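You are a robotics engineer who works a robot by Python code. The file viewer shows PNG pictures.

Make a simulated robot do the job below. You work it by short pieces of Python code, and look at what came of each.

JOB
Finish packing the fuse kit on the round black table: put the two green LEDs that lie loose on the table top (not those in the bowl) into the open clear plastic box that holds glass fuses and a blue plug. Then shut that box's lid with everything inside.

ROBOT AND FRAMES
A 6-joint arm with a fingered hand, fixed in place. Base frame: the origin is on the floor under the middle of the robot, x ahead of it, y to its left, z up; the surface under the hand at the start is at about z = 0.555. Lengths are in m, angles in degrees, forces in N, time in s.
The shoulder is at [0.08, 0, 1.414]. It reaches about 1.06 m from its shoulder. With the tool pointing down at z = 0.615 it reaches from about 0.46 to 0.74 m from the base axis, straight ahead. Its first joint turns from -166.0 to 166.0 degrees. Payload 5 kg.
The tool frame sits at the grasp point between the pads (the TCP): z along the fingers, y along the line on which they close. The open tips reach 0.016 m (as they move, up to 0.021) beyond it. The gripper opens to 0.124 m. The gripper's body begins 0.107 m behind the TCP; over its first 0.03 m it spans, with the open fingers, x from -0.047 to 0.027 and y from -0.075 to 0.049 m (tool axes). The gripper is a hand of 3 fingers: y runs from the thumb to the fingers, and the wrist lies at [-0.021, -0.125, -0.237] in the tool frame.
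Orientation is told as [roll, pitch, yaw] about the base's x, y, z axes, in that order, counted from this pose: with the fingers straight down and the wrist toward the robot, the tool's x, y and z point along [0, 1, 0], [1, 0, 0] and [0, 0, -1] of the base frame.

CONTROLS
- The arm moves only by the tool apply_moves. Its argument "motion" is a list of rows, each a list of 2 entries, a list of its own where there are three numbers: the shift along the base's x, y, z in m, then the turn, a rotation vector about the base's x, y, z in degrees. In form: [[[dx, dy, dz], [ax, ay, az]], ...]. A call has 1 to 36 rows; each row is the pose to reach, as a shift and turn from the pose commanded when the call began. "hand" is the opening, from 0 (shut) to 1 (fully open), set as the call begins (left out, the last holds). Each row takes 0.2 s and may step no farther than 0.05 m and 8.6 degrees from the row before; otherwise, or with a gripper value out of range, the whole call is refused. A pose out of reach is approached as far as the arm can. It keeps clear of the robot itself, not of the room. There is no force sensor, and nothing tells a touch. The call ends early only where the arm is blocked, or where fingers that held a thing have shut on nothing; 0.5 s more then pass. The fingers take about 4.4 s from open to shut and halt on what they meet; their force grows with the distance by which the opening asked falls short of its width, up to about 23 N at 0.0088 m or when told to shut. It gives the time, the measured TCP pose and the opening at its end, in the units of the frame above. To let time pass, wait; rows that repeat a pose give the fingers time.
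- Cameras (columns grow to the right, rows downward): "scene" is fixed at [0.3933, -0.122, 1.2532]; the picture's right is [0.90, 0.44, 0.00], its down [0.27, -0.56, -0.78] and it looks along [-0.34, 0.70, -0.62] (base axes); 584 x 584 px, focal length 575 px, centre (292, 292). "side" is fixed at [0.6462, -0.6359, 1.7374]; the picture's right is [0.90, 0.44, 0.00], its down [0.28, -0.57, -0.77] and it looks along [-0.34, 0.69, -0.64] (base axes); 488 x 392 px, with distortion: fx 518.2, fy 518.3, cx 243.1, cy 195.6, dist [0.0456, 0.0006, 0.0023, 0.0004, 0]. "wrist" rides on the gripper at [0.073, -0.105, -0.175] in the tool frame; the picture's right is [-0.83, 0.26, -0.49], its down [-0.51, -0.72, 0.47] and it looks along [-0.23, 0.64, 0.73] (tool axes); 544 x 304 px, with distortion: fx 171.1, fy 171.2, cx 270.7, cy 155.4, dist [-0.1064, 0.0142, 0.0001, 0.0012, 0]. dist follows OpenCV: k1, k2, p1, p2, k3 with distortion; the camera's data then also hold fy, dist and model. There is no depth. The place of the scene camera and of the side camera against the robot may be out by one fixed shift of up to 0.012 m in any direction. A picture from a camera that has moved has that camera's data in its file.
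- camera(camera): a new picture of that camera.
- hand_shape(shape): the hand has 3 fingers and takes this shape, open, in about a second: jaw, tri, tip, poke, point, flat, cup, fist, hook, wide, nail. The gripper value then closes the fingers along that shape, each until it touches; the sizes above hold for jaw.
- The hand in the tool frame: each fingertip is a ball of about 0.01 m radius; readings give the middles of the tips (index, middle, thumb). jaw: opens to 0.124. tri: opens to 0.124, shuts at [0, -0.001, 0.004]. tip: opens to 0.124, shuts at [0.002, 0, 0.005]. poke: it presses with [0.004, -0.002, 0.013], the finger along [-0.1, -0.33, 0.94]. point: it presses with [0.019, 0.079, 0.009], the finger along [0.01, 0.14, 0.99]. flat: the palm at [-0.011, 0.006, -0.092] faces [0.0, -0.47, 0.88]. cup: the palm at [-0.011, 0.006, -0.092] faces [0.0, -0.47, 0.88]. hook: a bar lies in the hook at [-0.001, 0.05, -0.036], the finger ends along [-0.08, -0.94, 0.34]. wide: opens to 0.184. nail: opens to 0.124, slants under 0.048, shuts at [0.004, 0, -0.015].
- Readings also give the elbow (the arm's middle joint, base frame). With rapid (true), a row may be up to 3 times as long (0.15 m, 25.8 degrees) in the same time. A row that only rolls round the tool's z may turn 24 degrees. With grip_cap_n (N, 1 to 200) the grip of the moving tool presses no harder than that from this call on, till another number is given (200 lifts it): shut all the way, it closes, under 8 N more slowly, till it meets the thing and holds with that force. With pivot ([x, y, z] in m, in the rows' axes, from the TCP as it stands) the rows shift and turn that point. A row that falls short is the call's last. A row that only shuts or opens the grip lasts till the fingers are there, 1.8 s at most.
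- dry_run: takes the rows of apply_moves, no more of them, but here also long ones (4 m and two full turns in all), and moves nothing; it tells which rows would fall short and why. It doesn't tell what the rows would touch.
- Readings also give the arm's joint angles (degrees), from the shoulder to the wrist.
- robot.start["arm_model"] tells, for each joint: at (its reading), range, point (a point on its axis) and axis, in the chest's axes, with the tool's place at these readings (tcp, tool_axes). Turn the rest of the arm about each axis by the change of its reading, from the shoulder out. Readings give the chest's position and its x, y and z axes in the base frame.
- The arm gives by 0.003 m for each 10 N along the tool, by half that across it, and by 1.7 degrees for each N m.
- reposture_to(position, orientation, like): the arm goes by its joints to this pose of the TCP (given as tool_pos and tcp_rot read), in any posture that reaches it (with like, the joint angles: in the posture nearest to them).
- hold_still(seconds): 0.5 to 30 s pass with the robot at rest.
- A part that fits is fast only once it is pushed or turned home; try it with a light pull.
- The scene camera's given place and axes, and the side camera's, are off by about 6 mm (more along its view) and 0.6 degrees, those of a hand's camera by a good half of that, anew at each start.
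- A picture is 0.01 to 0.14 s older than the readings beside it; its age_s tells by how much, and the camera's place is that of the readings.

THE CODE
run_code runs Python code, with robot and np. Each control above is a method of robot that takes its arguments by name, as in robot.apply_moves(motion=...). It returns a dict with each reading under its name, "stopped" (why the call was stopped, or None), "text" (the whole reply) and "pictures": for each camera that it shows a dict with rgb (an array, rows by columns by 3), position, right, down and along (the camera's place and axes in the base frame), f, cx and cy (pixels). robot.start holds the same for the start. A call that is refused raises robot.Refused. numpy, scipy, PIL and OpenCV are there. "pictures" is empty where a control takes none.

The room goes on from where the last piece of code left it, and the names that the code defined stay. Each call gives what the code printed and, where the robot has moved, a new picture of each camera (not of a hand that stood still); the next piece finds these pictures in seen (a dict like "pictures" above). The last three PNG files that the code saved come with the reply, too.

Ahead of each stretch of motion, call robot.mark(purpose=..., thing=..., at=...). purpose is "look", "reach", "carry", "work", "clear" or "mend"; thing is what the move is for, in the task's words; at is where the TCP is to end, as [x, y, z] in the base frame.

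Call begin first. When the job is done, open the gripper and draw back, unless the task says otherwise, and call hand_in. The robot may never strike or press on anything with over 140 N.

Request:
begin()

```text
The code runs in /workdir/runs/start0.
clock: 0.0
tool_pos: [0.0543, 0.5343, 0.8625]
tcp_rot: [0.1, 0.1, 0.0]
gripper_width: 0.1237
shape: jaw
fingertips: [[0.0082, 0.0706, 0.0032], [-0.0151, 0.0724, 0.0046], [-0.0007, -0.0724, 0.0021]]
joint angles: [-106.2, 18.6, 0.0, 87.9, -38.8, -112.7, 92.5]
elbow: [0.0372, 0.1638, 1.0326]
chest position: [-0.0001, 0.0004, 1.4136]
chest axes: [[1.0, 0.0004, 0.0], [-0.0004, 1.0, -0.0001], [0.0, 0.0001, 1.0]]
at 0 s; pictures: scene, wrist, side
```

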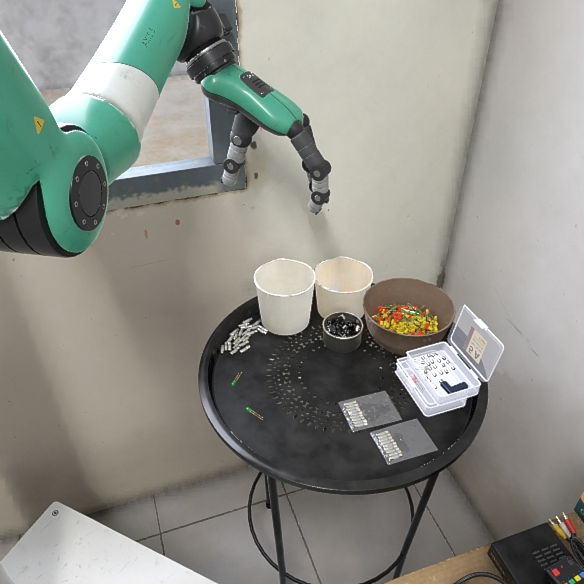

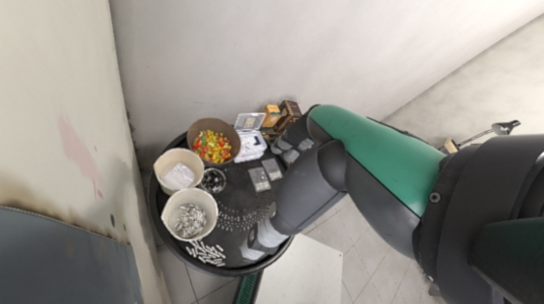

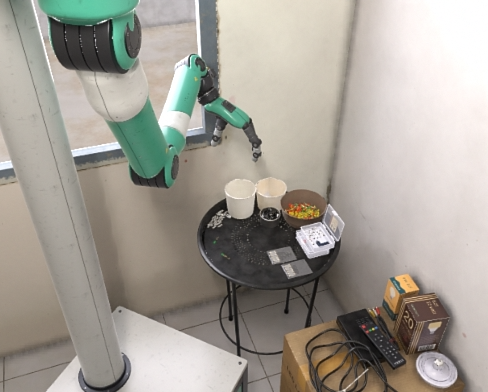

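```python
from PIL import Image
import cv2
s=robot.start
print(s.keys())
for k,v in s.items():
    if k!='pictures': print(k,v)
P0=s['pictures']
for k,p in P0.items():
    print(k,{a:(b if a!='rgb' else b.shape) for a,b in p.items()})
def crop(p,box,sc,name,interp=Image.LANCZOS):
    im=Image.fromarray(p['rgb'] if isinstance(p,dict) else p).crop(box)
    im=im.resize((int(im.width*sc),int(im.height*sc)),interp); im.save(name)
crop(P0['scene'],(190,240,510,510),3.5,'a.png')
crop(P0['scene'],(385,290,515,430),8,'b.png')
crop(P0['scene'],(210,355,290,435),10,'c.png')
```

```text
dict_keys(['stopped', 'text', 'clock', 'tool_pos', 'tcp_rot', 'gripper_width', 'shape', 'fingertips', 'joint angles', 'elbow', 'chest position', 'chest axes', 'pictures', 'arm_model'])
stopped None
text clock: 0.0
tool_pos: [0.0543, 0.5343, 0.8625]
tcp_rot: [0.1, 0.1, 0.0]
gripper_width: 0.1237
shape: jaw
fingertips: [[0.0082, 0.0706, 0.0032], [-0.0151, 0.0724, 0.0046], [-0.0007, -0.0724, 0.0021]]
joint angles: [-106.2, 18.6, 0.0, 87.9, -38.8, -112.7, 92.5]
elbow: [0.0372, 0.1638, 1.0326]
chest position: [-0.0001, 0.0004, 1.4136]
chest axes: [[1.0, 0.0004, 0.0], [-0.0004, 1.0, -0.0001], [0.0, 0.0001, 1.0]]
clock 0.0
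tool_pos [0.0543, 0.5343, 0.8625]
tcp_rot [0.1, 0.1, 0.0]
gripper_width 0.1237
shape jaw
fingertips [[0.0082, 0.0706, 0.0032], [-0.0151, 0.0724, 0.0046], [-0.0007, -0.0724, 0.0021]]
joint angles [-106.2, 18.6, 0.0, 87.9, -38.8, -112.7, 92.5]
elbow [0.0372, 0.1638, 1.0326]
chest position [-0.0001, 0.0004, 1.4136]
chest axes [[1.0, 0.0004, 0.0], [-0.0004, 1.0, -0.0001], [0.0, 0.0001, 1.0]]
arm_model {'at': [-106.16, 18.58, 0.0, 87.93, -38.81, -112.72, 92.55], 'range': [[-164.0, 164.0], [-66.0, 124.0], [0.0, 0.0], [2.0, 147.0], [-164.0, 164.0], [-115.0, 55.0], [-172.0, 172.0]], 'point': [[0.0801, -0.0001, 0.1069], [0.0801, -0.0001, 0.0002], [0.069, 0.038, -0.1178], [0.0328, 0.163, -0.3805], [-0.0018, 0.2823, -0.3851], [-0.0686, 0.5127, -0.314], [-0.0265, 0.5128, -0.3699]], 'axis': [[0.0, 0.0001, -1.0], [0.9605, 0.2783, 0.0], [0.0, 0.0, 0.0], [0.9605, 0.2783, 0.0], [-0.2669, 0.9209, 0.2841], [0.798, 0.0458, 0.6009], [0.6015, 0.0013, -0.7989]], 'slides': [False, False, False, False, False, False, False], 'tcp': [0.0561, 0.5344, -0.5515], 'tool_axes': [[-0.0019, 1.0, 0.0003], [1.0, 0.0019, -0.0004], [-0.0004, 0.0003, -1.0]]}
scene {'position': array([ 0.3933, -0.122 ,  1.2532]), 'right': array([0.898 , 0.4399, 0.    ]), 'down': array([ 0.2746, -0.5606, -0.7812]), 'along': array([-0.3437,  0.7016, -0.6243]), 'f': 574.7, 'cx': 292.0, 'cy': 292.0, 'age_s': 0.046, 'rgb': (584, 584, 3)}
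wrist {'position': array([-0.0504,  0.608 ,  1.0366]), 'right': array([ 0.2637, -0.8298,  0.4918]), 'down': array([-0.7199, -0.5087, -0.4721]), 'along': array([ 0.642 , -0.2296, -0.7316]), 'f': 171.1, 'cx': 270.7, 'cy': 155.4, 'fy': 171.2, 'dist': array([-1.064e-01,  1.420e-02,  1.000e-04,  1.200e-03,  0.000e+00]), 'model': 'radial', 'age_s': 0.039, 'rgb': (304, 544, 3)}
side {'position': array([ 0.6462, -0.6359,  1.7374]), 'right': array([0.8995, 0.4369, 0.    ]), 'down': array([ 0.278 , -0.5724, -0.7714]), 'along': array([-0.337 ,  0.6939, -0.6363]), 'f': 518.2, 'cx': 243.1, 'cy': 195.6, 'fy': 518.3, 'dist': array([0.0456, 0.0006, 0.0023, 0.0004, 0.    ]), 'model': 'radial', 'age_s': 0.016, 'rgb': (392, 488, 3)}
at 0 s; pictures: a.png, b.png, c.png
```

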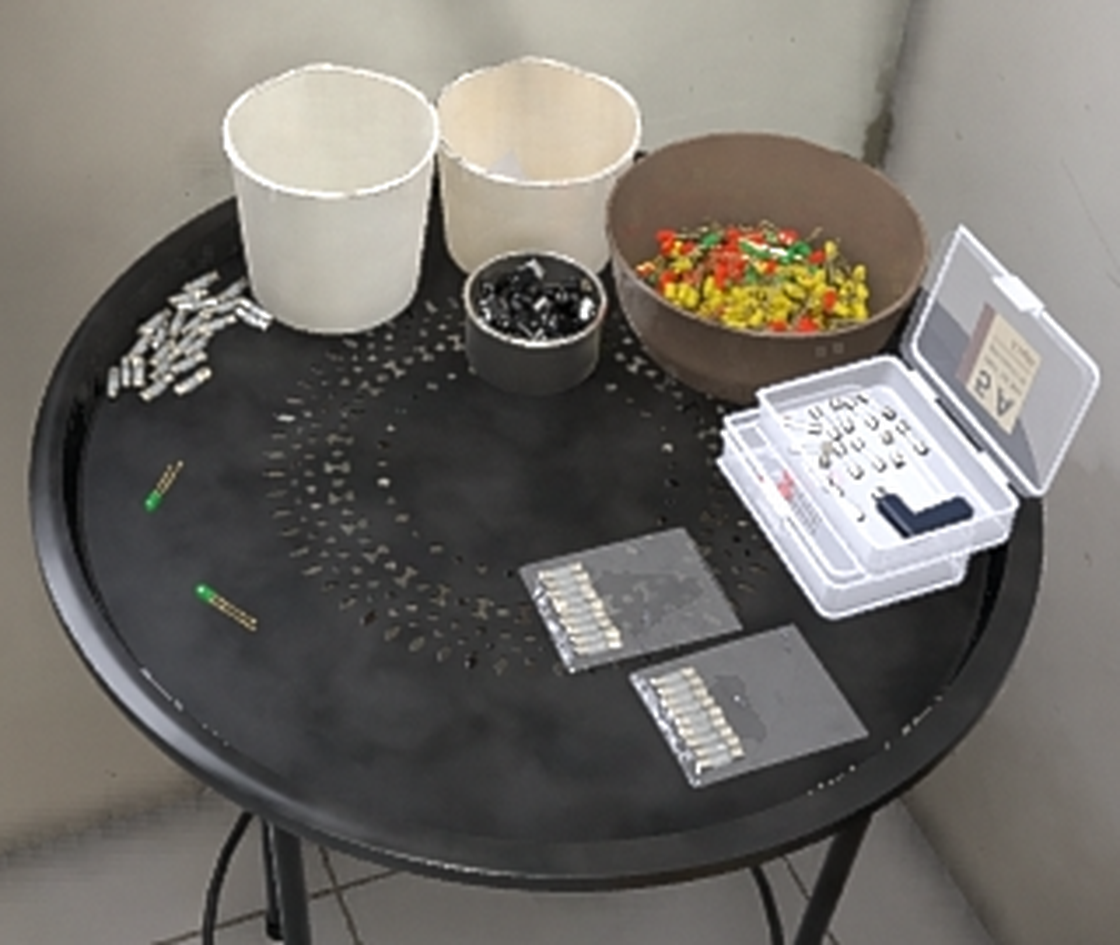

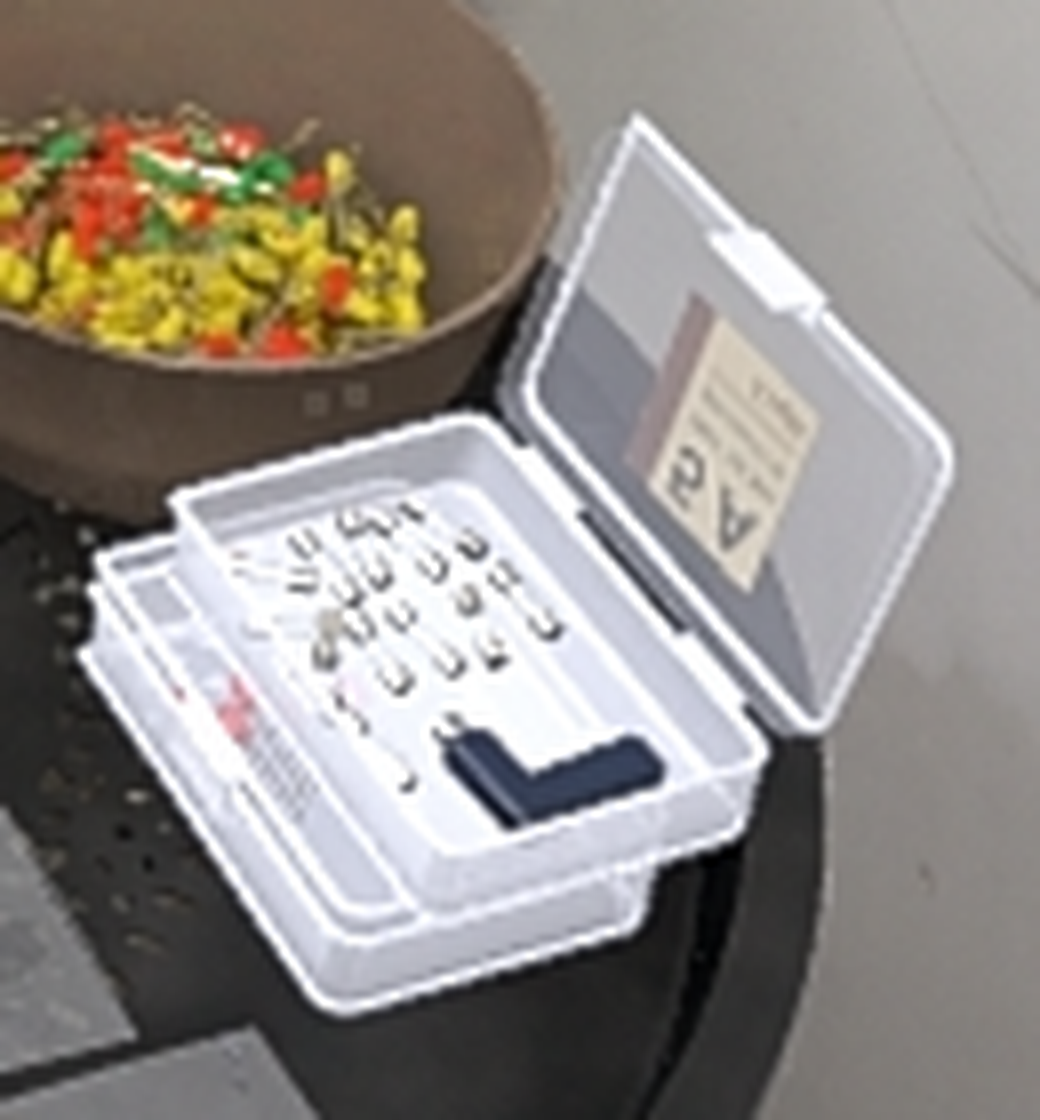

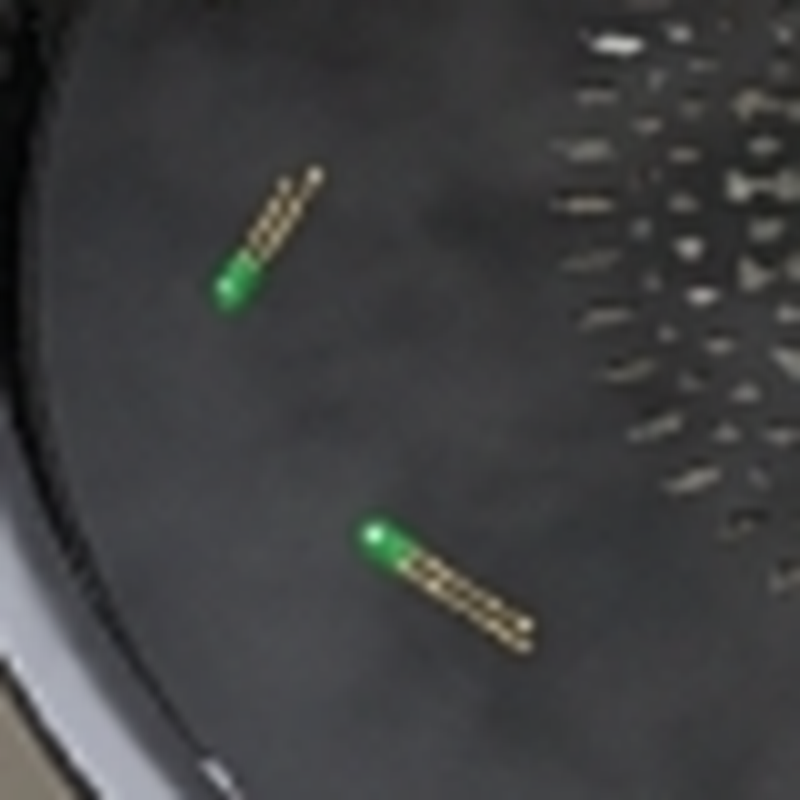

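```python
from scipy.spatial.transform import Rotation as Rot
from scipy.optimize import least_squares
np.set_printoptions(precision=4,suppress=True,linewidth=160)
def KD(p):
    K=np.array([[p['f'],0,p['cx']],[0,p.get('fy',p['f']),p['cy']],[0,0,1.]]); D=np.array(p.get('dist',np.zeros(5)),float); return K,D
def CR(p):
    R=np.array([p['right'],p['down'],p['along']],float).T
    u,_,vt=np.linalg.svd(R); return u@vt
def ray(p,uv):
    K,D=KD(p)
    n=cv2.undistortPointsIter(np.array([[uv]],float),K,D,None,None,(3,100,1e-10))[0,0]
    d=CR(p)@np.array([n[0],n[1],1]); return np.array(p['position'],float),d/np.linalg.norm(d)
def onz(p,uv,z):
    o,d=ray(p,uv); return o+d*(z-o[2])/d[2]
def proj(p,X):
    K,D=KD(p); X=np.atleast_2d(np.array(X,float)); c=(X-p['position'])@CR(p)
    return cv2.projectPoints(c,np.zeros(3),np.zeros(3),K,D)[0][:,0].squeeze()
def tri(obs):
    A=np.zeros((3,3));b=np.zeros(3)
    for p,uv in obs:
        o,d=ray(p,uv);M=np.eye(3)-np.outer(d,d);A+=M;b+=M@o
    X=np.linalg.solve(A,b); return X,[np.round(proj(p,X)-uv,1) for p,uv in obs]
def avg(cam,n=8):
    ps=[robot.camera(camera=cam)['pictures'][cam] for i in range(n)]
    p=dict(ps[-1]); p['rgb']=np.mean([q['rgb'].astype(float) for q in ps],0).round().astype(np.uint8); 
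    print(cam,'std',np.std([q['rgb'].astype(float) for q in ps],0).mean())
    return p
A0={c:avg(c,6) for c in ['scene','side','wrist']}
sc,sd,w0=A0['scene'],A0['side'],A0['wrist']
for n,uv in dict(l1=(233.3,383.3),l1e=(241,372.8),l2=(248.3,409.2),l2e=(263,418.8)).items():
    X=onz(sc,uv,0.557); print(n,X,proj(sd,X),proj(w0,X))
crop(w0,(140,90,320,290),5,'a.png')
crop(sd,(190,170,350,300),7,'b.png')
crop(w0,(215,100,295,180),12,'c.png')
```

```text
scene std 0.68946919915359
side std 0.6798215348237422
wrist std 5.964891826349376
l1 [0.0288 0.406  0.557 ] [212.2278 239.579 ] [253.3858 255.3784]
l1e [0.0284 0.4316 0.557 ] [215.8451 234.6055] [245.1757 252.1365]
l2 [0.077 0.37  0.557] [220.1832 251.4441] [269.1137 242.7247]
l2e [0.1063 0.3636 0.557 ] [227.4823 255.7068] [273.4546 233.8476]
at 0 s; pictures: a.png, b.png, c.png
```

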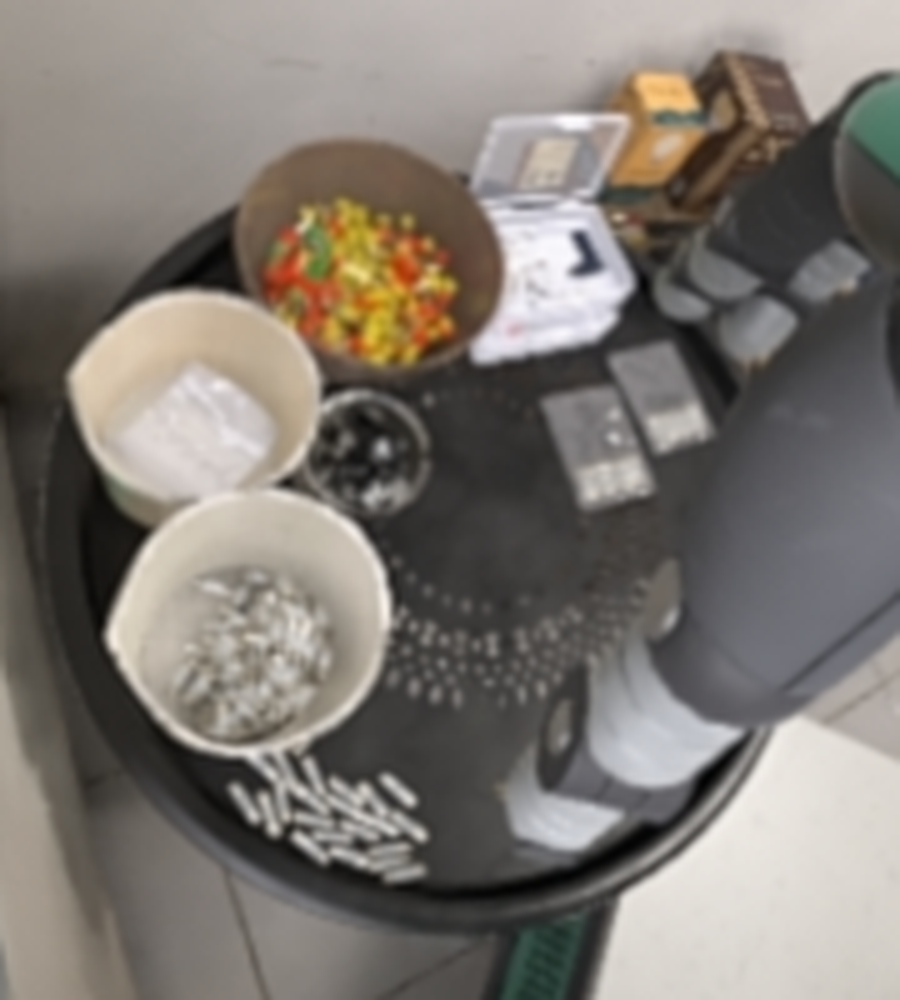

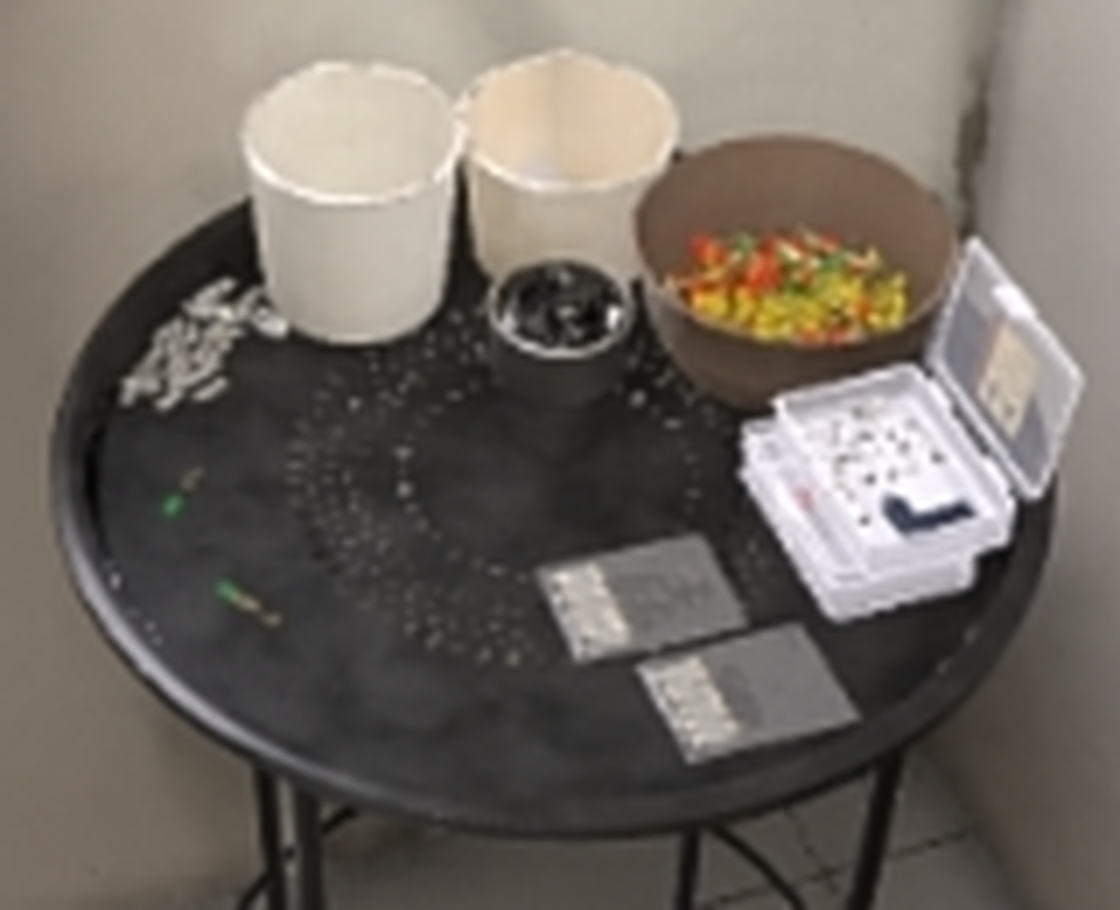

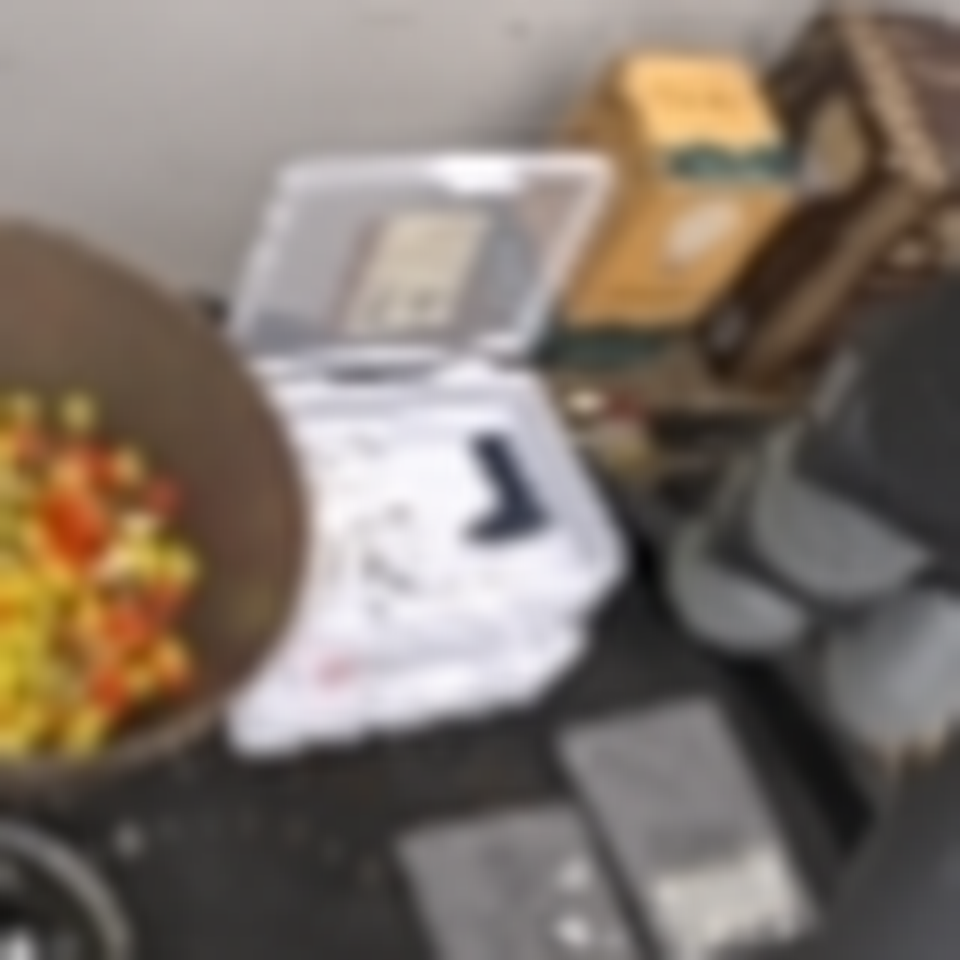

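```python
S=lambda x,y:np.array([190+x/3.5,240+y/3.5]); SB=lambda x,y:np.array([385+x/8,290+y/8])
D_=lambda x,y:np.array([190+x/7,170+y/7]); W=lambda x,y:np.array([140+x/5,90+y/5]); WB=lambda x,y:np.array([215+x/12,100+y/12])
F={'b1a':(S(519,567),D_(536,570),W(583,513)),'b1b':(S(684,528),D_(698,533),W(541,400)),'b1c':(S(742,627),D_(749,622),W(611,384)),'b1d':(S(570,673),D_(578,664),W(655,493)),
'b2a':(S(629,675),D_(636,666),W(655,456)),'b2b':(S(793,625),D_(799,622),W(607,355)),'b2c':(S(868,735),D_(860,718),W(672,340)),'b2d':(S(694,787),D_(691,765),W(714,437)),
'lidA':(SB(637,118),D_(975,240),WB(290,165)),'lidB':(SB(950,450),D_(1083,378),WB(608,160)),'latch':(SB(770,270),D_(1015,303),WB(480,175)),
'plugtip':(SB(660,760),D_(970,510),WB(490,437)),'plugelb':(SB(515,805),D_(905,525),WB(535,525)),
'cup':(S(535,298),D_(560,307),W(366,453)),'sp1':(S(325,64),D_(345,62),W(108,640)),'sp2':(S(535,58),D_(565,50),W(70,378))}
for k,(a,b,c) in F.items():
    print(k,*tri([(sc,a),(w0,c)]),'|',*tri([(sd,b),(w0,c)]))
for k in list(F)[:8]:
    a,b,c=F[k];print(k,onz(sc,a,.556),onz(sd,b,.556),onz(w0,c,.556))
```

```text
b1a [0.1998 0.4541 0.5516] [array([ 4.1, -1.2]), array([0.3, 2.1])] | [0.2067 0.4519 0.5418] [array([ 1.4, -0.4]), array([0.2, 1.5])]
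b1b [0.2588 0.5097 0.5519] [array([ 4. , -1.7]), array([0.2, 2.1])] | [0.2654 0.5079 0.5427] [array([ 1.9, -0.8]), array([0.3, 1.9])]
b1c [0.3004 0.4675 0.5509] [array([ 4.4, -1.9]), array([0.2, 2. ])] | [0.3072 0.4654 0.5431] [array([ 1.9, -0.9]), array([0.3, 1.8])]
b1d [0.241 0.41  0.55 ] [array([ 3.8, -1.2]), array([0.2, 1.7])] | [0.2471 0.4071 0.5417] [array([ 1.5, -0.5]), array([0.2, 1.4])]
b2a [0.2651 0.4191 0.5526] [array([ 4.3, -1.5]), array([0.3, 1.9])] | [0.2719 0.4161 0.544 ] [array([ 1.7, -0.6]), array([0.2, 1.6])]
b2b [0.3204 0.4784 0.5516] [array([ 4.5, -2.1]), array([0.2, 2.1])] | [0.3276 0.476  0.5431] [array([ 2.1, -1. ]), array([0.3, 2. ])]
b2c [0.365  0.4351 0.5526] [array([ 4.6, -2.2]), array([0.2, 1.9])] | [0.3723 0.4322 0.5448] [array([ 2.1, -1.1]), array([0.3, 1.8])]
b2d [0.3074 0.3786 0.5511] [array([ 4.1, -1.5]), array([0.2, 1.7])] | [0.3148 0.3746 0.5423] [array([ 1.7, -0.6]), array([0.2, 1.4])]
lidA [0.3355 0.6295 0.6738] [array([ 3.6, -3. ]), array([0.1, 2.5])] | [0.3463 0.6286 0.6629] [array([ 2.1, -1.9]), array([0.4, 2.9])]
lidB [0.408  0.5593 0.6742] [array([ 3.8, -3. ]), array([-0. ,  2.1])] | [0.4188 0.5568 0.6651] [array([ 2. , -1.7]), array([0.2, 2.4])]
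latch [0.3683 0.5883 0.6784] [array([ 3.3, -2.6]), array([0., 2.])] | [0.3777 0.5863 0.6692] [array([ 1.9, -1.7]), array([0.3, 2.5])]
plugtip [0.3749 0.5428 0.5902] [array([ 3.4, -2.1]), array([0.1, 1.7])] | [0.382  0.5403 0.5816] [array([ 2. , -1.3]), array([0.3, 2. ])]
plugelb [0.3532 0.519  0.5906] [array([ 3.8, -2.2]), array([0.1, 1.9])] | [0.3595 0.5166 0.5831] [array([ 2. , -1.3]), array([0.3, 2.1])]
cup [0.1499 0.5932 0.584 ] [array([ 4.2, -1.7]), array([0.3, 2.8])] | [0.157  0.5936 0.5717] [array([ 1.7, -0.7]), array([0.3, 2.2])]
sp1 [0.0027 0.6481 0.6439] [array([ 2.6, -0.6]), array([0.1, 2.6])] | [0.0077 0.6517 0.6284] [array([ 0.4, -0.1]), array([0. , 0.8])]
sp2 [0.0921 0.7262 0.6288] [array([ 3.3, -1.8]), array([0.2, 3.2])] | [0.098  0.7306 0.6153] [array([ 1.5, -0.9]), array([0.4, 2.7])]
b1a [0.1962 0.4454 0.556 ] [0.2086 0.4351 0.556 ] [0.2036 0.4587 0.556 ]
b1b [0.255  0.4998 0.556 ] [0.2657 0.489  0.556 ] [0.2629 0.514  0.556 ]
b1c [0.2962 0.4568 0.556 ] [0.3068 0.4473 0.556 ] [0.3041 0.4724 0.556 ]
b1d [0.238 0.401 0.556] [0.2484 0.3907 0.556 ] [0.243  0.4152 0.556 ]
b2a [0.2609 0.411  0.556 ] [0.2718 0.4008 0.556 ] [0.2694 0.4235 0.556 ]
b2b [0.3158 0.4676 0.556 ] [0.3268 0.4571 0.556 ] [0.3248 0.4831 0.556 ]
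b2c [0.36   0.4258 0.556 ] [0.3706 0.4153 0.556 ] [0.3699 0.4395 0.556 ]
b2d [0.3035 0.3702 0.556 ] [0.3149 0.3584 0.556 ] [0.3099 0.3835 0.556 ]
at 0 s; pictures: none, as the robot has not moved
```

```python
from PIL import ImageDraw
R0=np.array([[0,1,0],[1,0,0],[0,0,-1.]]).T
def RT(rpy): return Rot.from_euler('xyz',rpy,degrees=True).as_matrix()@R0
def tips(r): return np.array(r['tool_pos'])+np.array(r['fingertips'])@RT(r['tcp_rot']).T
def over(p,box,s_,name,pts=(),rad=None,lines=()):
    im=Image.fromarray(p['rgb']).crop(box); im=im.resize((int(im.width*s_),int(im.height*s_)),Image.BICUBIC); d=ImageDraw.Draw(im)
    T=lambda X:(proj(p,X)-box[:2])*s_
    for X in pts:
        u=T(X); d.ellipse([u[0]-2,u[1]-2,u[0]+2,u[1]+2],fill='red')
        if rad:
            v=X-p['position'];v/=np.linalg.norm(v);a=np.cross(v,[0.1,0.2,1]);a/=np.linalg.norm(a);b=np.cross(v,a)
            c=T([X+rad*(a*np.cos(t)+b*np.sin(t)) for t in np.linspace(0,2*np.pi,40)]); d.line([tuple(q) for q in c],fill='red')
    for L in lines:
        d.line([tuple(q) for q in T(L)],fill='red')
    if name: im.save(name)
    return im
t0=tips(s);print(t0)
over(sc,(205,130,345,230),8,'a.png',t0,0.01)
over(sd,(200,110,280,175),13,'b.png',t0,0.01)
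over(w0,(220,110,350,280),6,'c.png',t0,0.01)
```

```text
[[ 0.1249  0.5425  0.8592]
 [ 0.1267  0.5192  0.8577]
 [-0.0181  0.5336  0.8605]]
at 0 s; pictures: a.png, b.png, c.png
```

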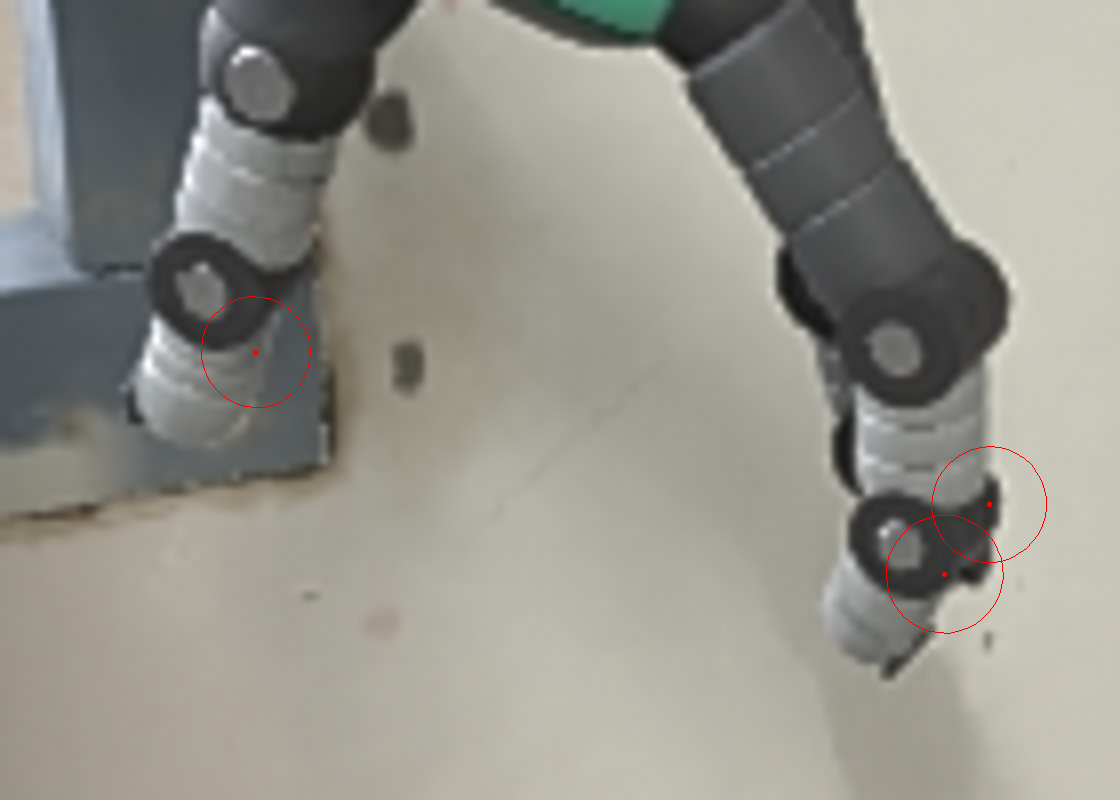

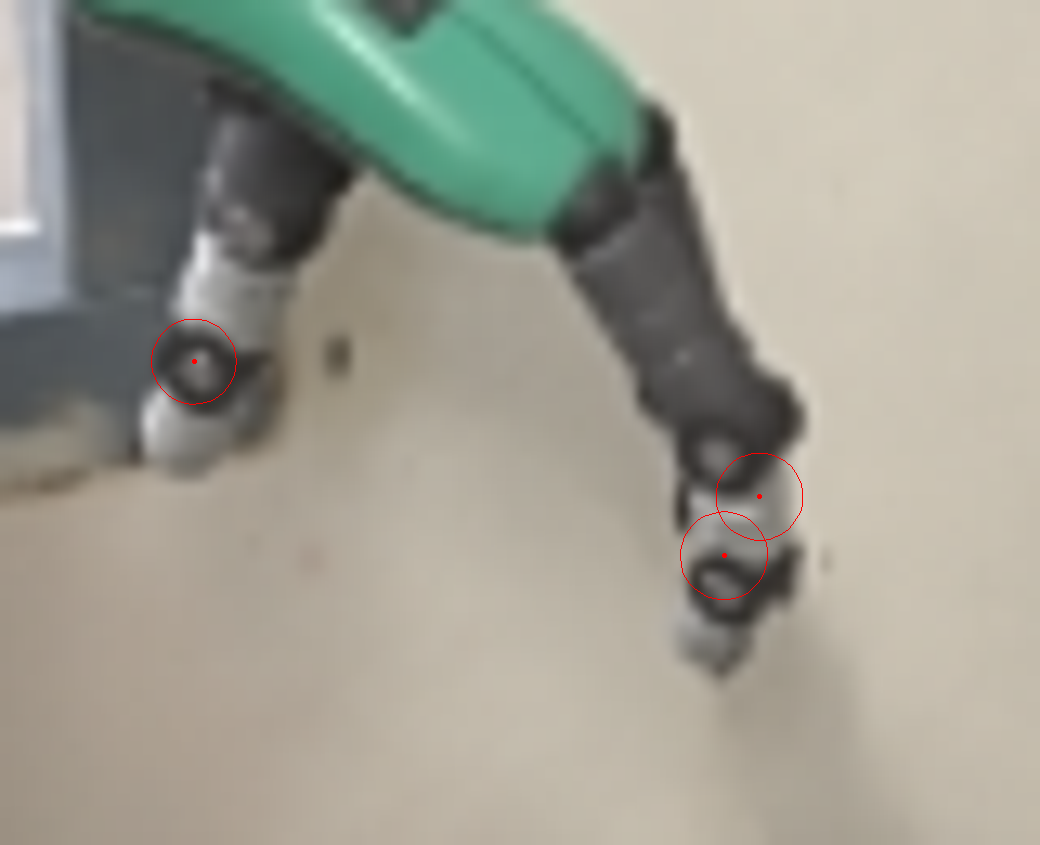

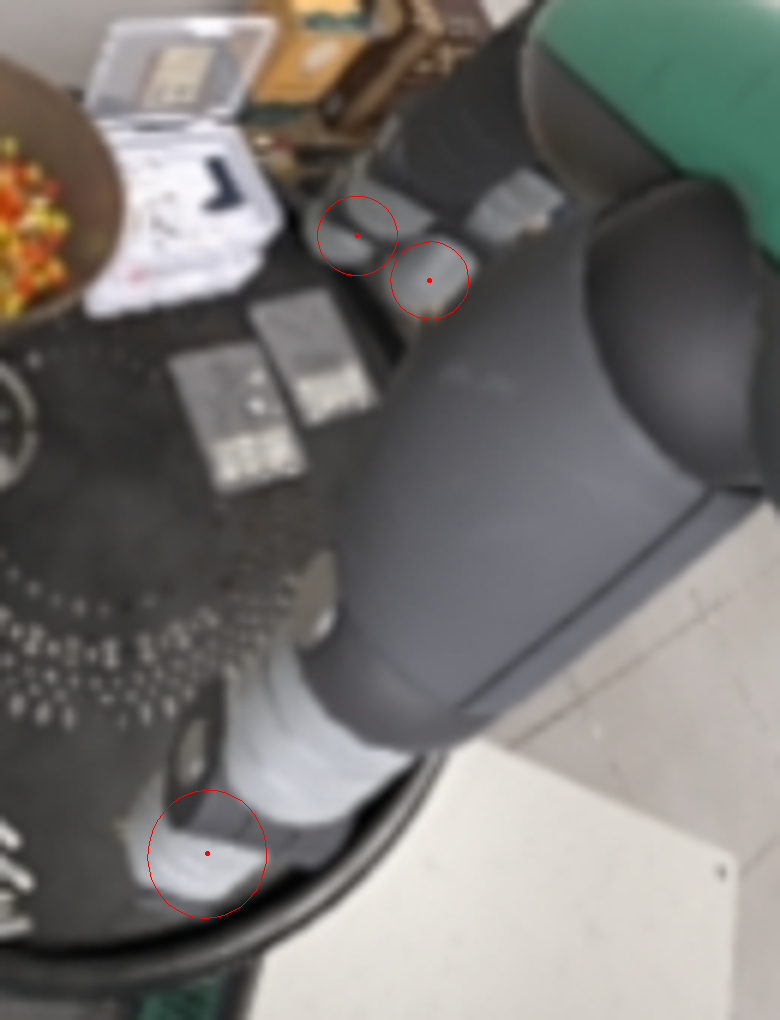

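```python
def adj(p,v):
    q=dict(p); R=CR(p); Rn=R@Rot.from_rotvec(np.radians(v[3:6])).as_matrix()
    q['position']=p['position']+R@v[:3]; q['right'],q['down'],q['along']=Rn.T; return q
# observations: (cam, picture, point name or xyz, uv, sigma)
OBS=[]
for k,(a,b,c) in F.items():
    sg=0.5 if k[0]=='b' else 1.2
    OBS+=[('scene',sc,k,a,sg),('side',sd,k,b,sg),('wrist',w0,k,c,sg)]
OBS+=[('scene',sc,'l1',np.array([233.5,383.3]),.4),('scene',sc,'l2',np.array([248.3,409.2]),.4),('side',sd,'l1',D_(172,505),.5),('side',sd,'l2',D_(227,592),.5)]
OBS+=[('scene',sc,t0[2],np.array([205+195/8,130+390/8]),1.),('scene',sc,t0[1],np.array([205+882/8,130+606/8]),1.),
      ('side',sd,t0[2],np.array([200+187/13,110+428/13]),.8),('side',sd,t0[1],np.array([200+718/13,110+622/13]),.8)]
PLANE={k:0.001 for k in F if k[0]=='b'}; PLANE.update(l1=0.0028,l2=0.0028)
def BA(OBS,verbose=True):
    names=sorted({o[2] for o in OBS if isinstance(o[2],str)})
    X0=[]
    for n in names:
        ob=[(o[1],o[3]) for o in OBS if isinstance(o[2],str) and o[2]==n]
        X0.append(onz(*ob[0],0.556) if n in PLANE else tri(ob)[0])
    ci={'scene':0,'side':1,'wrist':2}
    def res(x,rep=False):
        C=x[:18].reshape(3,6);zt=x[18];X=dict(zip(names,x[19:].reshape(-1,3)));r=[];cache={}
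        for c,p,n,uv,sg in OBS:
            if id(p) not in cache: cache[id(p)]=adj(p,C[ci[c]])
            e=proj(cache[id(p)],X[n] if isinstance(n,str) else n)-uv; r+=list(e/sg)
            if rep and np.abs(e/sg).max()>1.5: print('  res',c,n,e)
        r+=list(C[0]/[.008,.008,.01,.6,.6,.6])+list(C[1]/[.008,.008,.01,.6,.6,.6])+list(C[2]/[.002,.002,.003,.35,.35,.35])
        r+=[(zt-.555)/.005]+[(X[n][2]-zt-h)/.0007 for n,h in PLANE.items() if n in X]
        return np.array(r)
    so=least_squares(res,np.r_[np.zeros(18),.555,np.ravel(X0)],x_scale='jac',loss='soft_l1'); x=so.x
    res(x,verbose); sdv=np.sqrt(np.diag(np.linalg.inv(so.jac.T@so.jac)))
    C=dict(zip(ci,x[:18].reshape(3,6))); X=dict(zip(names,x[19:].reshape(-1,3)))
    if verbose:
        print(C,'\nzt',x[18],sdv[18])
        for n,e in zip(names,sdv[19:].reshape(-1,3)): print(n,X[n],e)
    return C,x[18],X
C,zt,X=BA(OBS); scA=adj(sc,C['scene']); sdA=adj(sd,C['side'])
print('legs',onz(scA,(240.5,372.2),zt+.001),onz(scA,(263,418.8),zt+.001))
print('floor',[onz(sdA,u,0) for u in [(0,358),(190,302),(345,310),(330,285)]],[onz(scA,u,0) for u in [(100,506),(240,468),(490,540),(450,470)]])
def rotv(a,b): return Rot.from_matrix(RT(b)@RT(a).T).as_rotvec(degrees=True)
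for pos,rpy in [((.035,.415,.552),(0,0,0)),((.083,.383,.552),(0,0,78)),((.335,.555,.6),(0,0,46)),((.335,.555,.6),(0,0,-44)),((.335,.555,.6),(0,0,0)),((.335,.555,.6),(0,0,136)),((.40,.62,.66),(0,0,46))]:
    r=robot.dry_run(motion=[[list(np.array(pos)-s['tool_pos']),list(rotv((0,0,0),rpy))]]); print(pos,rpy,r['text'])
```

```text
{'scene': array([ 0.0079, -0.0014,  0.0012,  0.3288,  0.1826,  0.076 ]), 'side': array([ 0.0001, -0.0038, -0.0027,  0.4287,  0.0971, -0.3216]), 'wrist': array([ 0.    , -0.    ,  0.0009, -0.1783,  0.0927,  0.0631])} 
zt 0.5549693042526044 0.0030134252610037266
b1a [0.2023 0.4579 0.5561] [0.0023 0.0031 0.003 ]
b1b [0.2613 0.5128 0.5561] [0.0023 0.0033 0.0031]
b1c [0.3026 0.4698 0.5559] [0.0024 0.0034 0.0031]
b1d [0.2437 0.4133 0.5558] [0.0024 0.0031 0.0031]
b2a [0.2672 0.4229 0.5561] [0.0024 0.0032 0.0031]
b2b [0.3225 0.4805 0.5559] [0.0025 0.0034 0.0031]
b2c [0.3669 0.4377 0.556 ] [0.0026 0.0035 0.0031]
b2d [0.3099 0.3817 0.5558] [0.0026 0.0032 0.0031]
cup [0.153  0.5956 0.589 ] [0.0026 0.004  0.0041]
l1 [0.0344 0.4188 0.5578] [0.0028 0.003  0.0031]
l2 [0.0826 0.382  0.5578] [0.0027 0.0029 0.0031]
latch [0.3726 0.5901 0.6812] [0.0027 0.0045 0.0039]
lidA [0.34   0.6312 0.6759] [0.0027 0.0044 0.0038]
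lidB [0.4121 0.5609 0.6764] [0.0028 0.0047 0.0041]
plugelb [0.3559 0.521  0.5948] [0.0028 0.0047 0.0046]
plugtip [0.3782 0.5447 0.5942] [0.0029 0.0048 0.0047]
sp1 [0.0076 0.6506 0.651 ] [0.0027 0.0036 0.004 ]
sp2 [0.0962 0.7281 0.6342] [0.0026 0.0043 0.0043]
legs [0.0313 0.4467 0.556 ] [0.1112 0.3768 0.556 ]
floor [array([-0.6853,  0.0079,  0.    ]), array([-0.1744,  0.5523,  0.    ]), array([ 0.4277,  0.8039, -0.    ]), array([0.3281, 0.9062, 0.    ])] [array([-0.3449,  0.3678,  0.    ]), array([-0.0968,  0.6059,  0.    ]), array([0.5104, 0.6894, 0.    ]), array([0.3836, 0.8331, 0.    ])]
(0.035, 0.415, 0.552) (0, 0, 0) every row is in reach
fingertips at the last pose, as now bent (base frame): [[0.108, 0.424, 0.547], [0.109, 0.399, 0.546], [-0.035, 0.415, 0.55]]
(0.083, 0.383, 0.552) (0, 0, 78) every row is in reach
fingertips at the last pose, as now bent (base frame): [[0.091, 0.454, 0.547], [0.115, 0.45, 0.546], [0.07, 0.313, 0.55]]
(0.335, 0.555, 0.6) (0, 0, 46) every row is in reach
fingertips at the last pose, as now bent (base frame): [[0.38, 0.613, 0.595], [0.398, 0.596, 0.594], [0.287, 0.503, 0.598]]
(0.335, 0.555, 0.6) (0, 0, -44) would fall short: row 1 (row 1: the arm is stretched; short by 0.103 m and 12.0 degrees; no clear posture reaches the last pose from here)
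fingertips at the last pose, as now bent (base frame): [[0.394, 0.512, 0.595], [0.378, 0.494, 0.594], [0.285, 0.605, 0.598]]
(0.335, 0.555, 0.6) (0, 0, 0) would fall short: row 1 (row 1: the arm is stretched; short by 0.014 m and 0.0 degrees; no clear posture reaches the last pose from here)
fingertips at the last pose, as now bent (base frame): [[0.408, 0.564, 0.595], [0.409, 0.539, 0.594], [0.265, 0.555, 0.598]]
(0.335, 0.555, 0.6) (0, 0, 136) would fall short: row 1 (row 1: the arm is stretched; short by 0.035 m and 12.0 degrees; no clear posture reaches the last pose from here)
fingertips at the last pose, as now bent (base frame): [[0.279, 0.598, 0.595], [0.296, 0.617, 0.594], [0.389, 0.505, 0.598]]
(0.4, 0.62, 0.66) (0, 0, 46) every row is in reach
fingertips at the last pose, as now bent (base frame): [[0.445, 0.678, 0.655], [0.463, 0.661, 0.654], [0.352, 0.568, 0.658]]
at 0 s; pictures: scene, wrist, side
```

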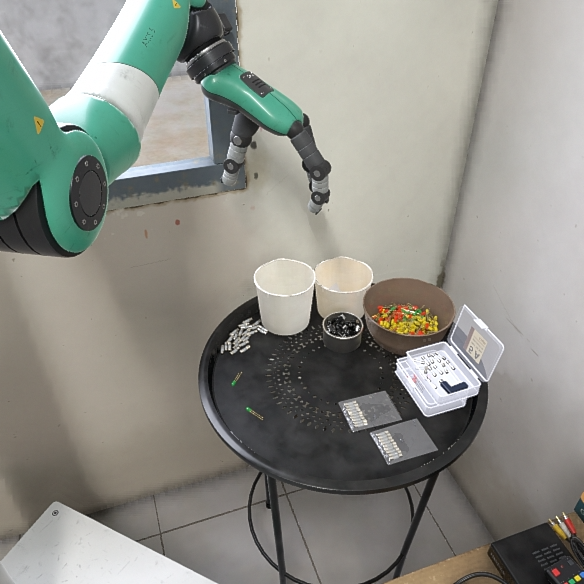

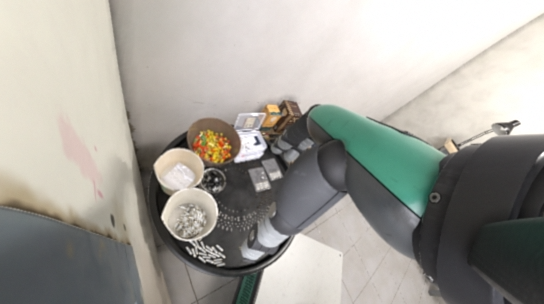

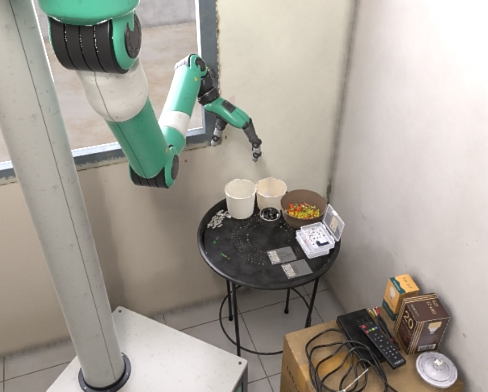

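```python
from scipy.interpolate import PchipInterpolator, CubicSpline
cmd={'p':np.array(s['tool_pos'],float),'e':np.array([0.,0,0])}
def plan(wps,vmax=0.03,wmax=5.5,n=None):
    P=np.array([np.r_[cmd['p'],cmd['e']]]+[np.r_[a,b] for a,b in wps],float)
    d=np.maximum(np.linalg.norm(np.diff(P[:,:3],axis=0),axis=1)/vmax,np.linalg.norm(np.diff(P[:,3:],axis=0),axis=1)/wmax)+1e-6
    t=np.r_[0,np.cumsum(d)]; f=PchipInterpolator(t,P)
    if n is None: n=int(min(36,max(2,np.ceil(t[-1]*1.5))))
    u=np.arange(1,n+1)/n; return f((3*u**2-2*u**3)*t[-1])
def rows(Q): return [[[float(v) for v in q[:3]-cmd['p']],[float(v) for v in rotv(cmd['e'],q[3:])]] for q in Q]
LOG=[]
def run(Q,**kw):
    r=robot.apply_moves(motion=rows(Q),**kw); cmd['p']=np.array(Q[-1][:3]); cmd['e']=np.array(Q[-1][3:]); LOG.append(r)
    print(r['text']); print('cmd',cmd,'\ntips',tips(r)); return r
tgt=np.array([0.0345,0.4155,0.600])
robot.mark(purpose='reach',thing='first loose green LED',at=[0.0345,0.4155,0.552])
r=robot.hand_shape(shape='nail'); print(r['text'])
Q=plan([(tgt,(0,0,6))],n=19)
print(robot.dry_run(motion=rows(Q))['text'])
r1=run(Q,hand=0.017/0.124)
```

```text
clock: 0.9
tool_pos: [0.0543, 0.5343, 0.8625]
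tcp_rot: [0.1, 0.1, 0.0]
gripper_width: 0.119
shape: nail
fingertips: [[0.0014, 0.0674, 0.0046], [-0.0129, -0.0046, -0.0512], [-0.0007, -0.0724, 0.0021]]
joint angles: [-106.2, 18.6, 0.0, 87.9, -38.8, -112.7, 92.6]
elbow: [0.0372, 0.1638, 1.0326]
chest position: [-0.0001, 0.0004, 1.4136]
chest axes: [[1.0, 0.0004, 0.0], [-0.0004, 1.0, -0.0001], [0.0, 0.0001, 1.0]]
every row is in reach
fingertips at the last pose, as now bent (base frame): [[0.103, 0.424, 0.595], [0.034, 0.402, 0.65], [-0.035, 0.408, 0.598]]
clock: 5.2
tool_pos: [0.0366, 0.4145, 0.5999]
tcp_rot: [-0.2, 0.0, 5.8]
gripper_width: 0.0156
shape: nail
fingertips: [[0.0049, 0.0181, -0.0151], [-0.013, -0.0043, -0.0566], [0.0023, -0.0197, -0.0175]]
joint angles: [-113.4, 6.5, 0.0, 62.6, -35.2, -83.4, 116.3]
elbow: [0.0453, 0.0808, 1.0055]
joints allow a turn about the tool's z of: [70.0, -80.0]
chest position: [-0.0, 0.0003, 1.4136]
chest axes: [[1.0, 0.0004, 0.0], [-0.0004, 1.0, 0.0], [0.0, 0.0, 1.0]]
cmd {'p': array([0.0345, 0.4155, 0.6   ]), 'e': array([0., 0., 6.])} 
tips [[0.0541 0.4213 0.615 ]
 [0.0336 0.4013 0.6565]
 [0.0168 0.4149 0.6174]]
at 5 s; pictures: scene, wrist, side
```

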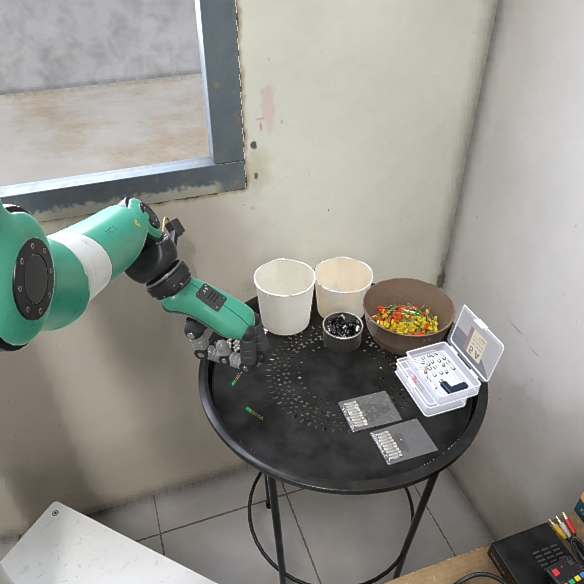

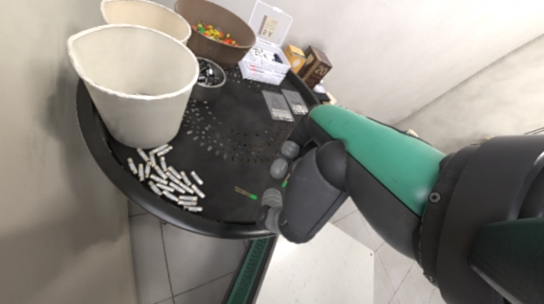

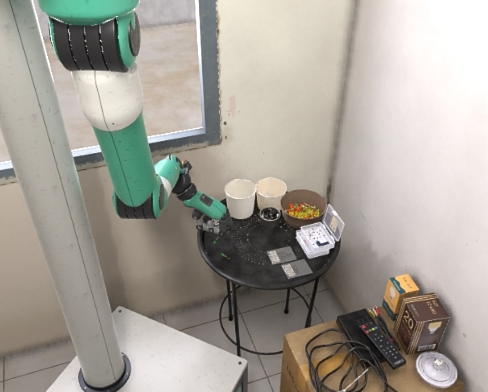

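```python
sc1,sd1,w1=avg('scene',3),avg('side',3),avg('wrist',6)
rr=robot.camera(camera='wrist'); print(rr['text'])
t1=tips(r1)
over(adj(sc1,C['scene']),(175,300,285,425),8,'a.png',t1,0.01)
over(adj(w1,C['wrist']),(220,130,330,240),9,'b.png',list(t1)+[X['l1'],X['l2']],0.01)
over(adj(w1,C['wrist']),(225,0,325,130),8,'c.png',[X[k] for k in X if k[0]=='b'])
```

```text
scene std 0.5619504827376961
side std 0.5520233309973172
wrist std 8.291502172809551
taken
at 5 s; pictures: a.png, b.png, c.png
```

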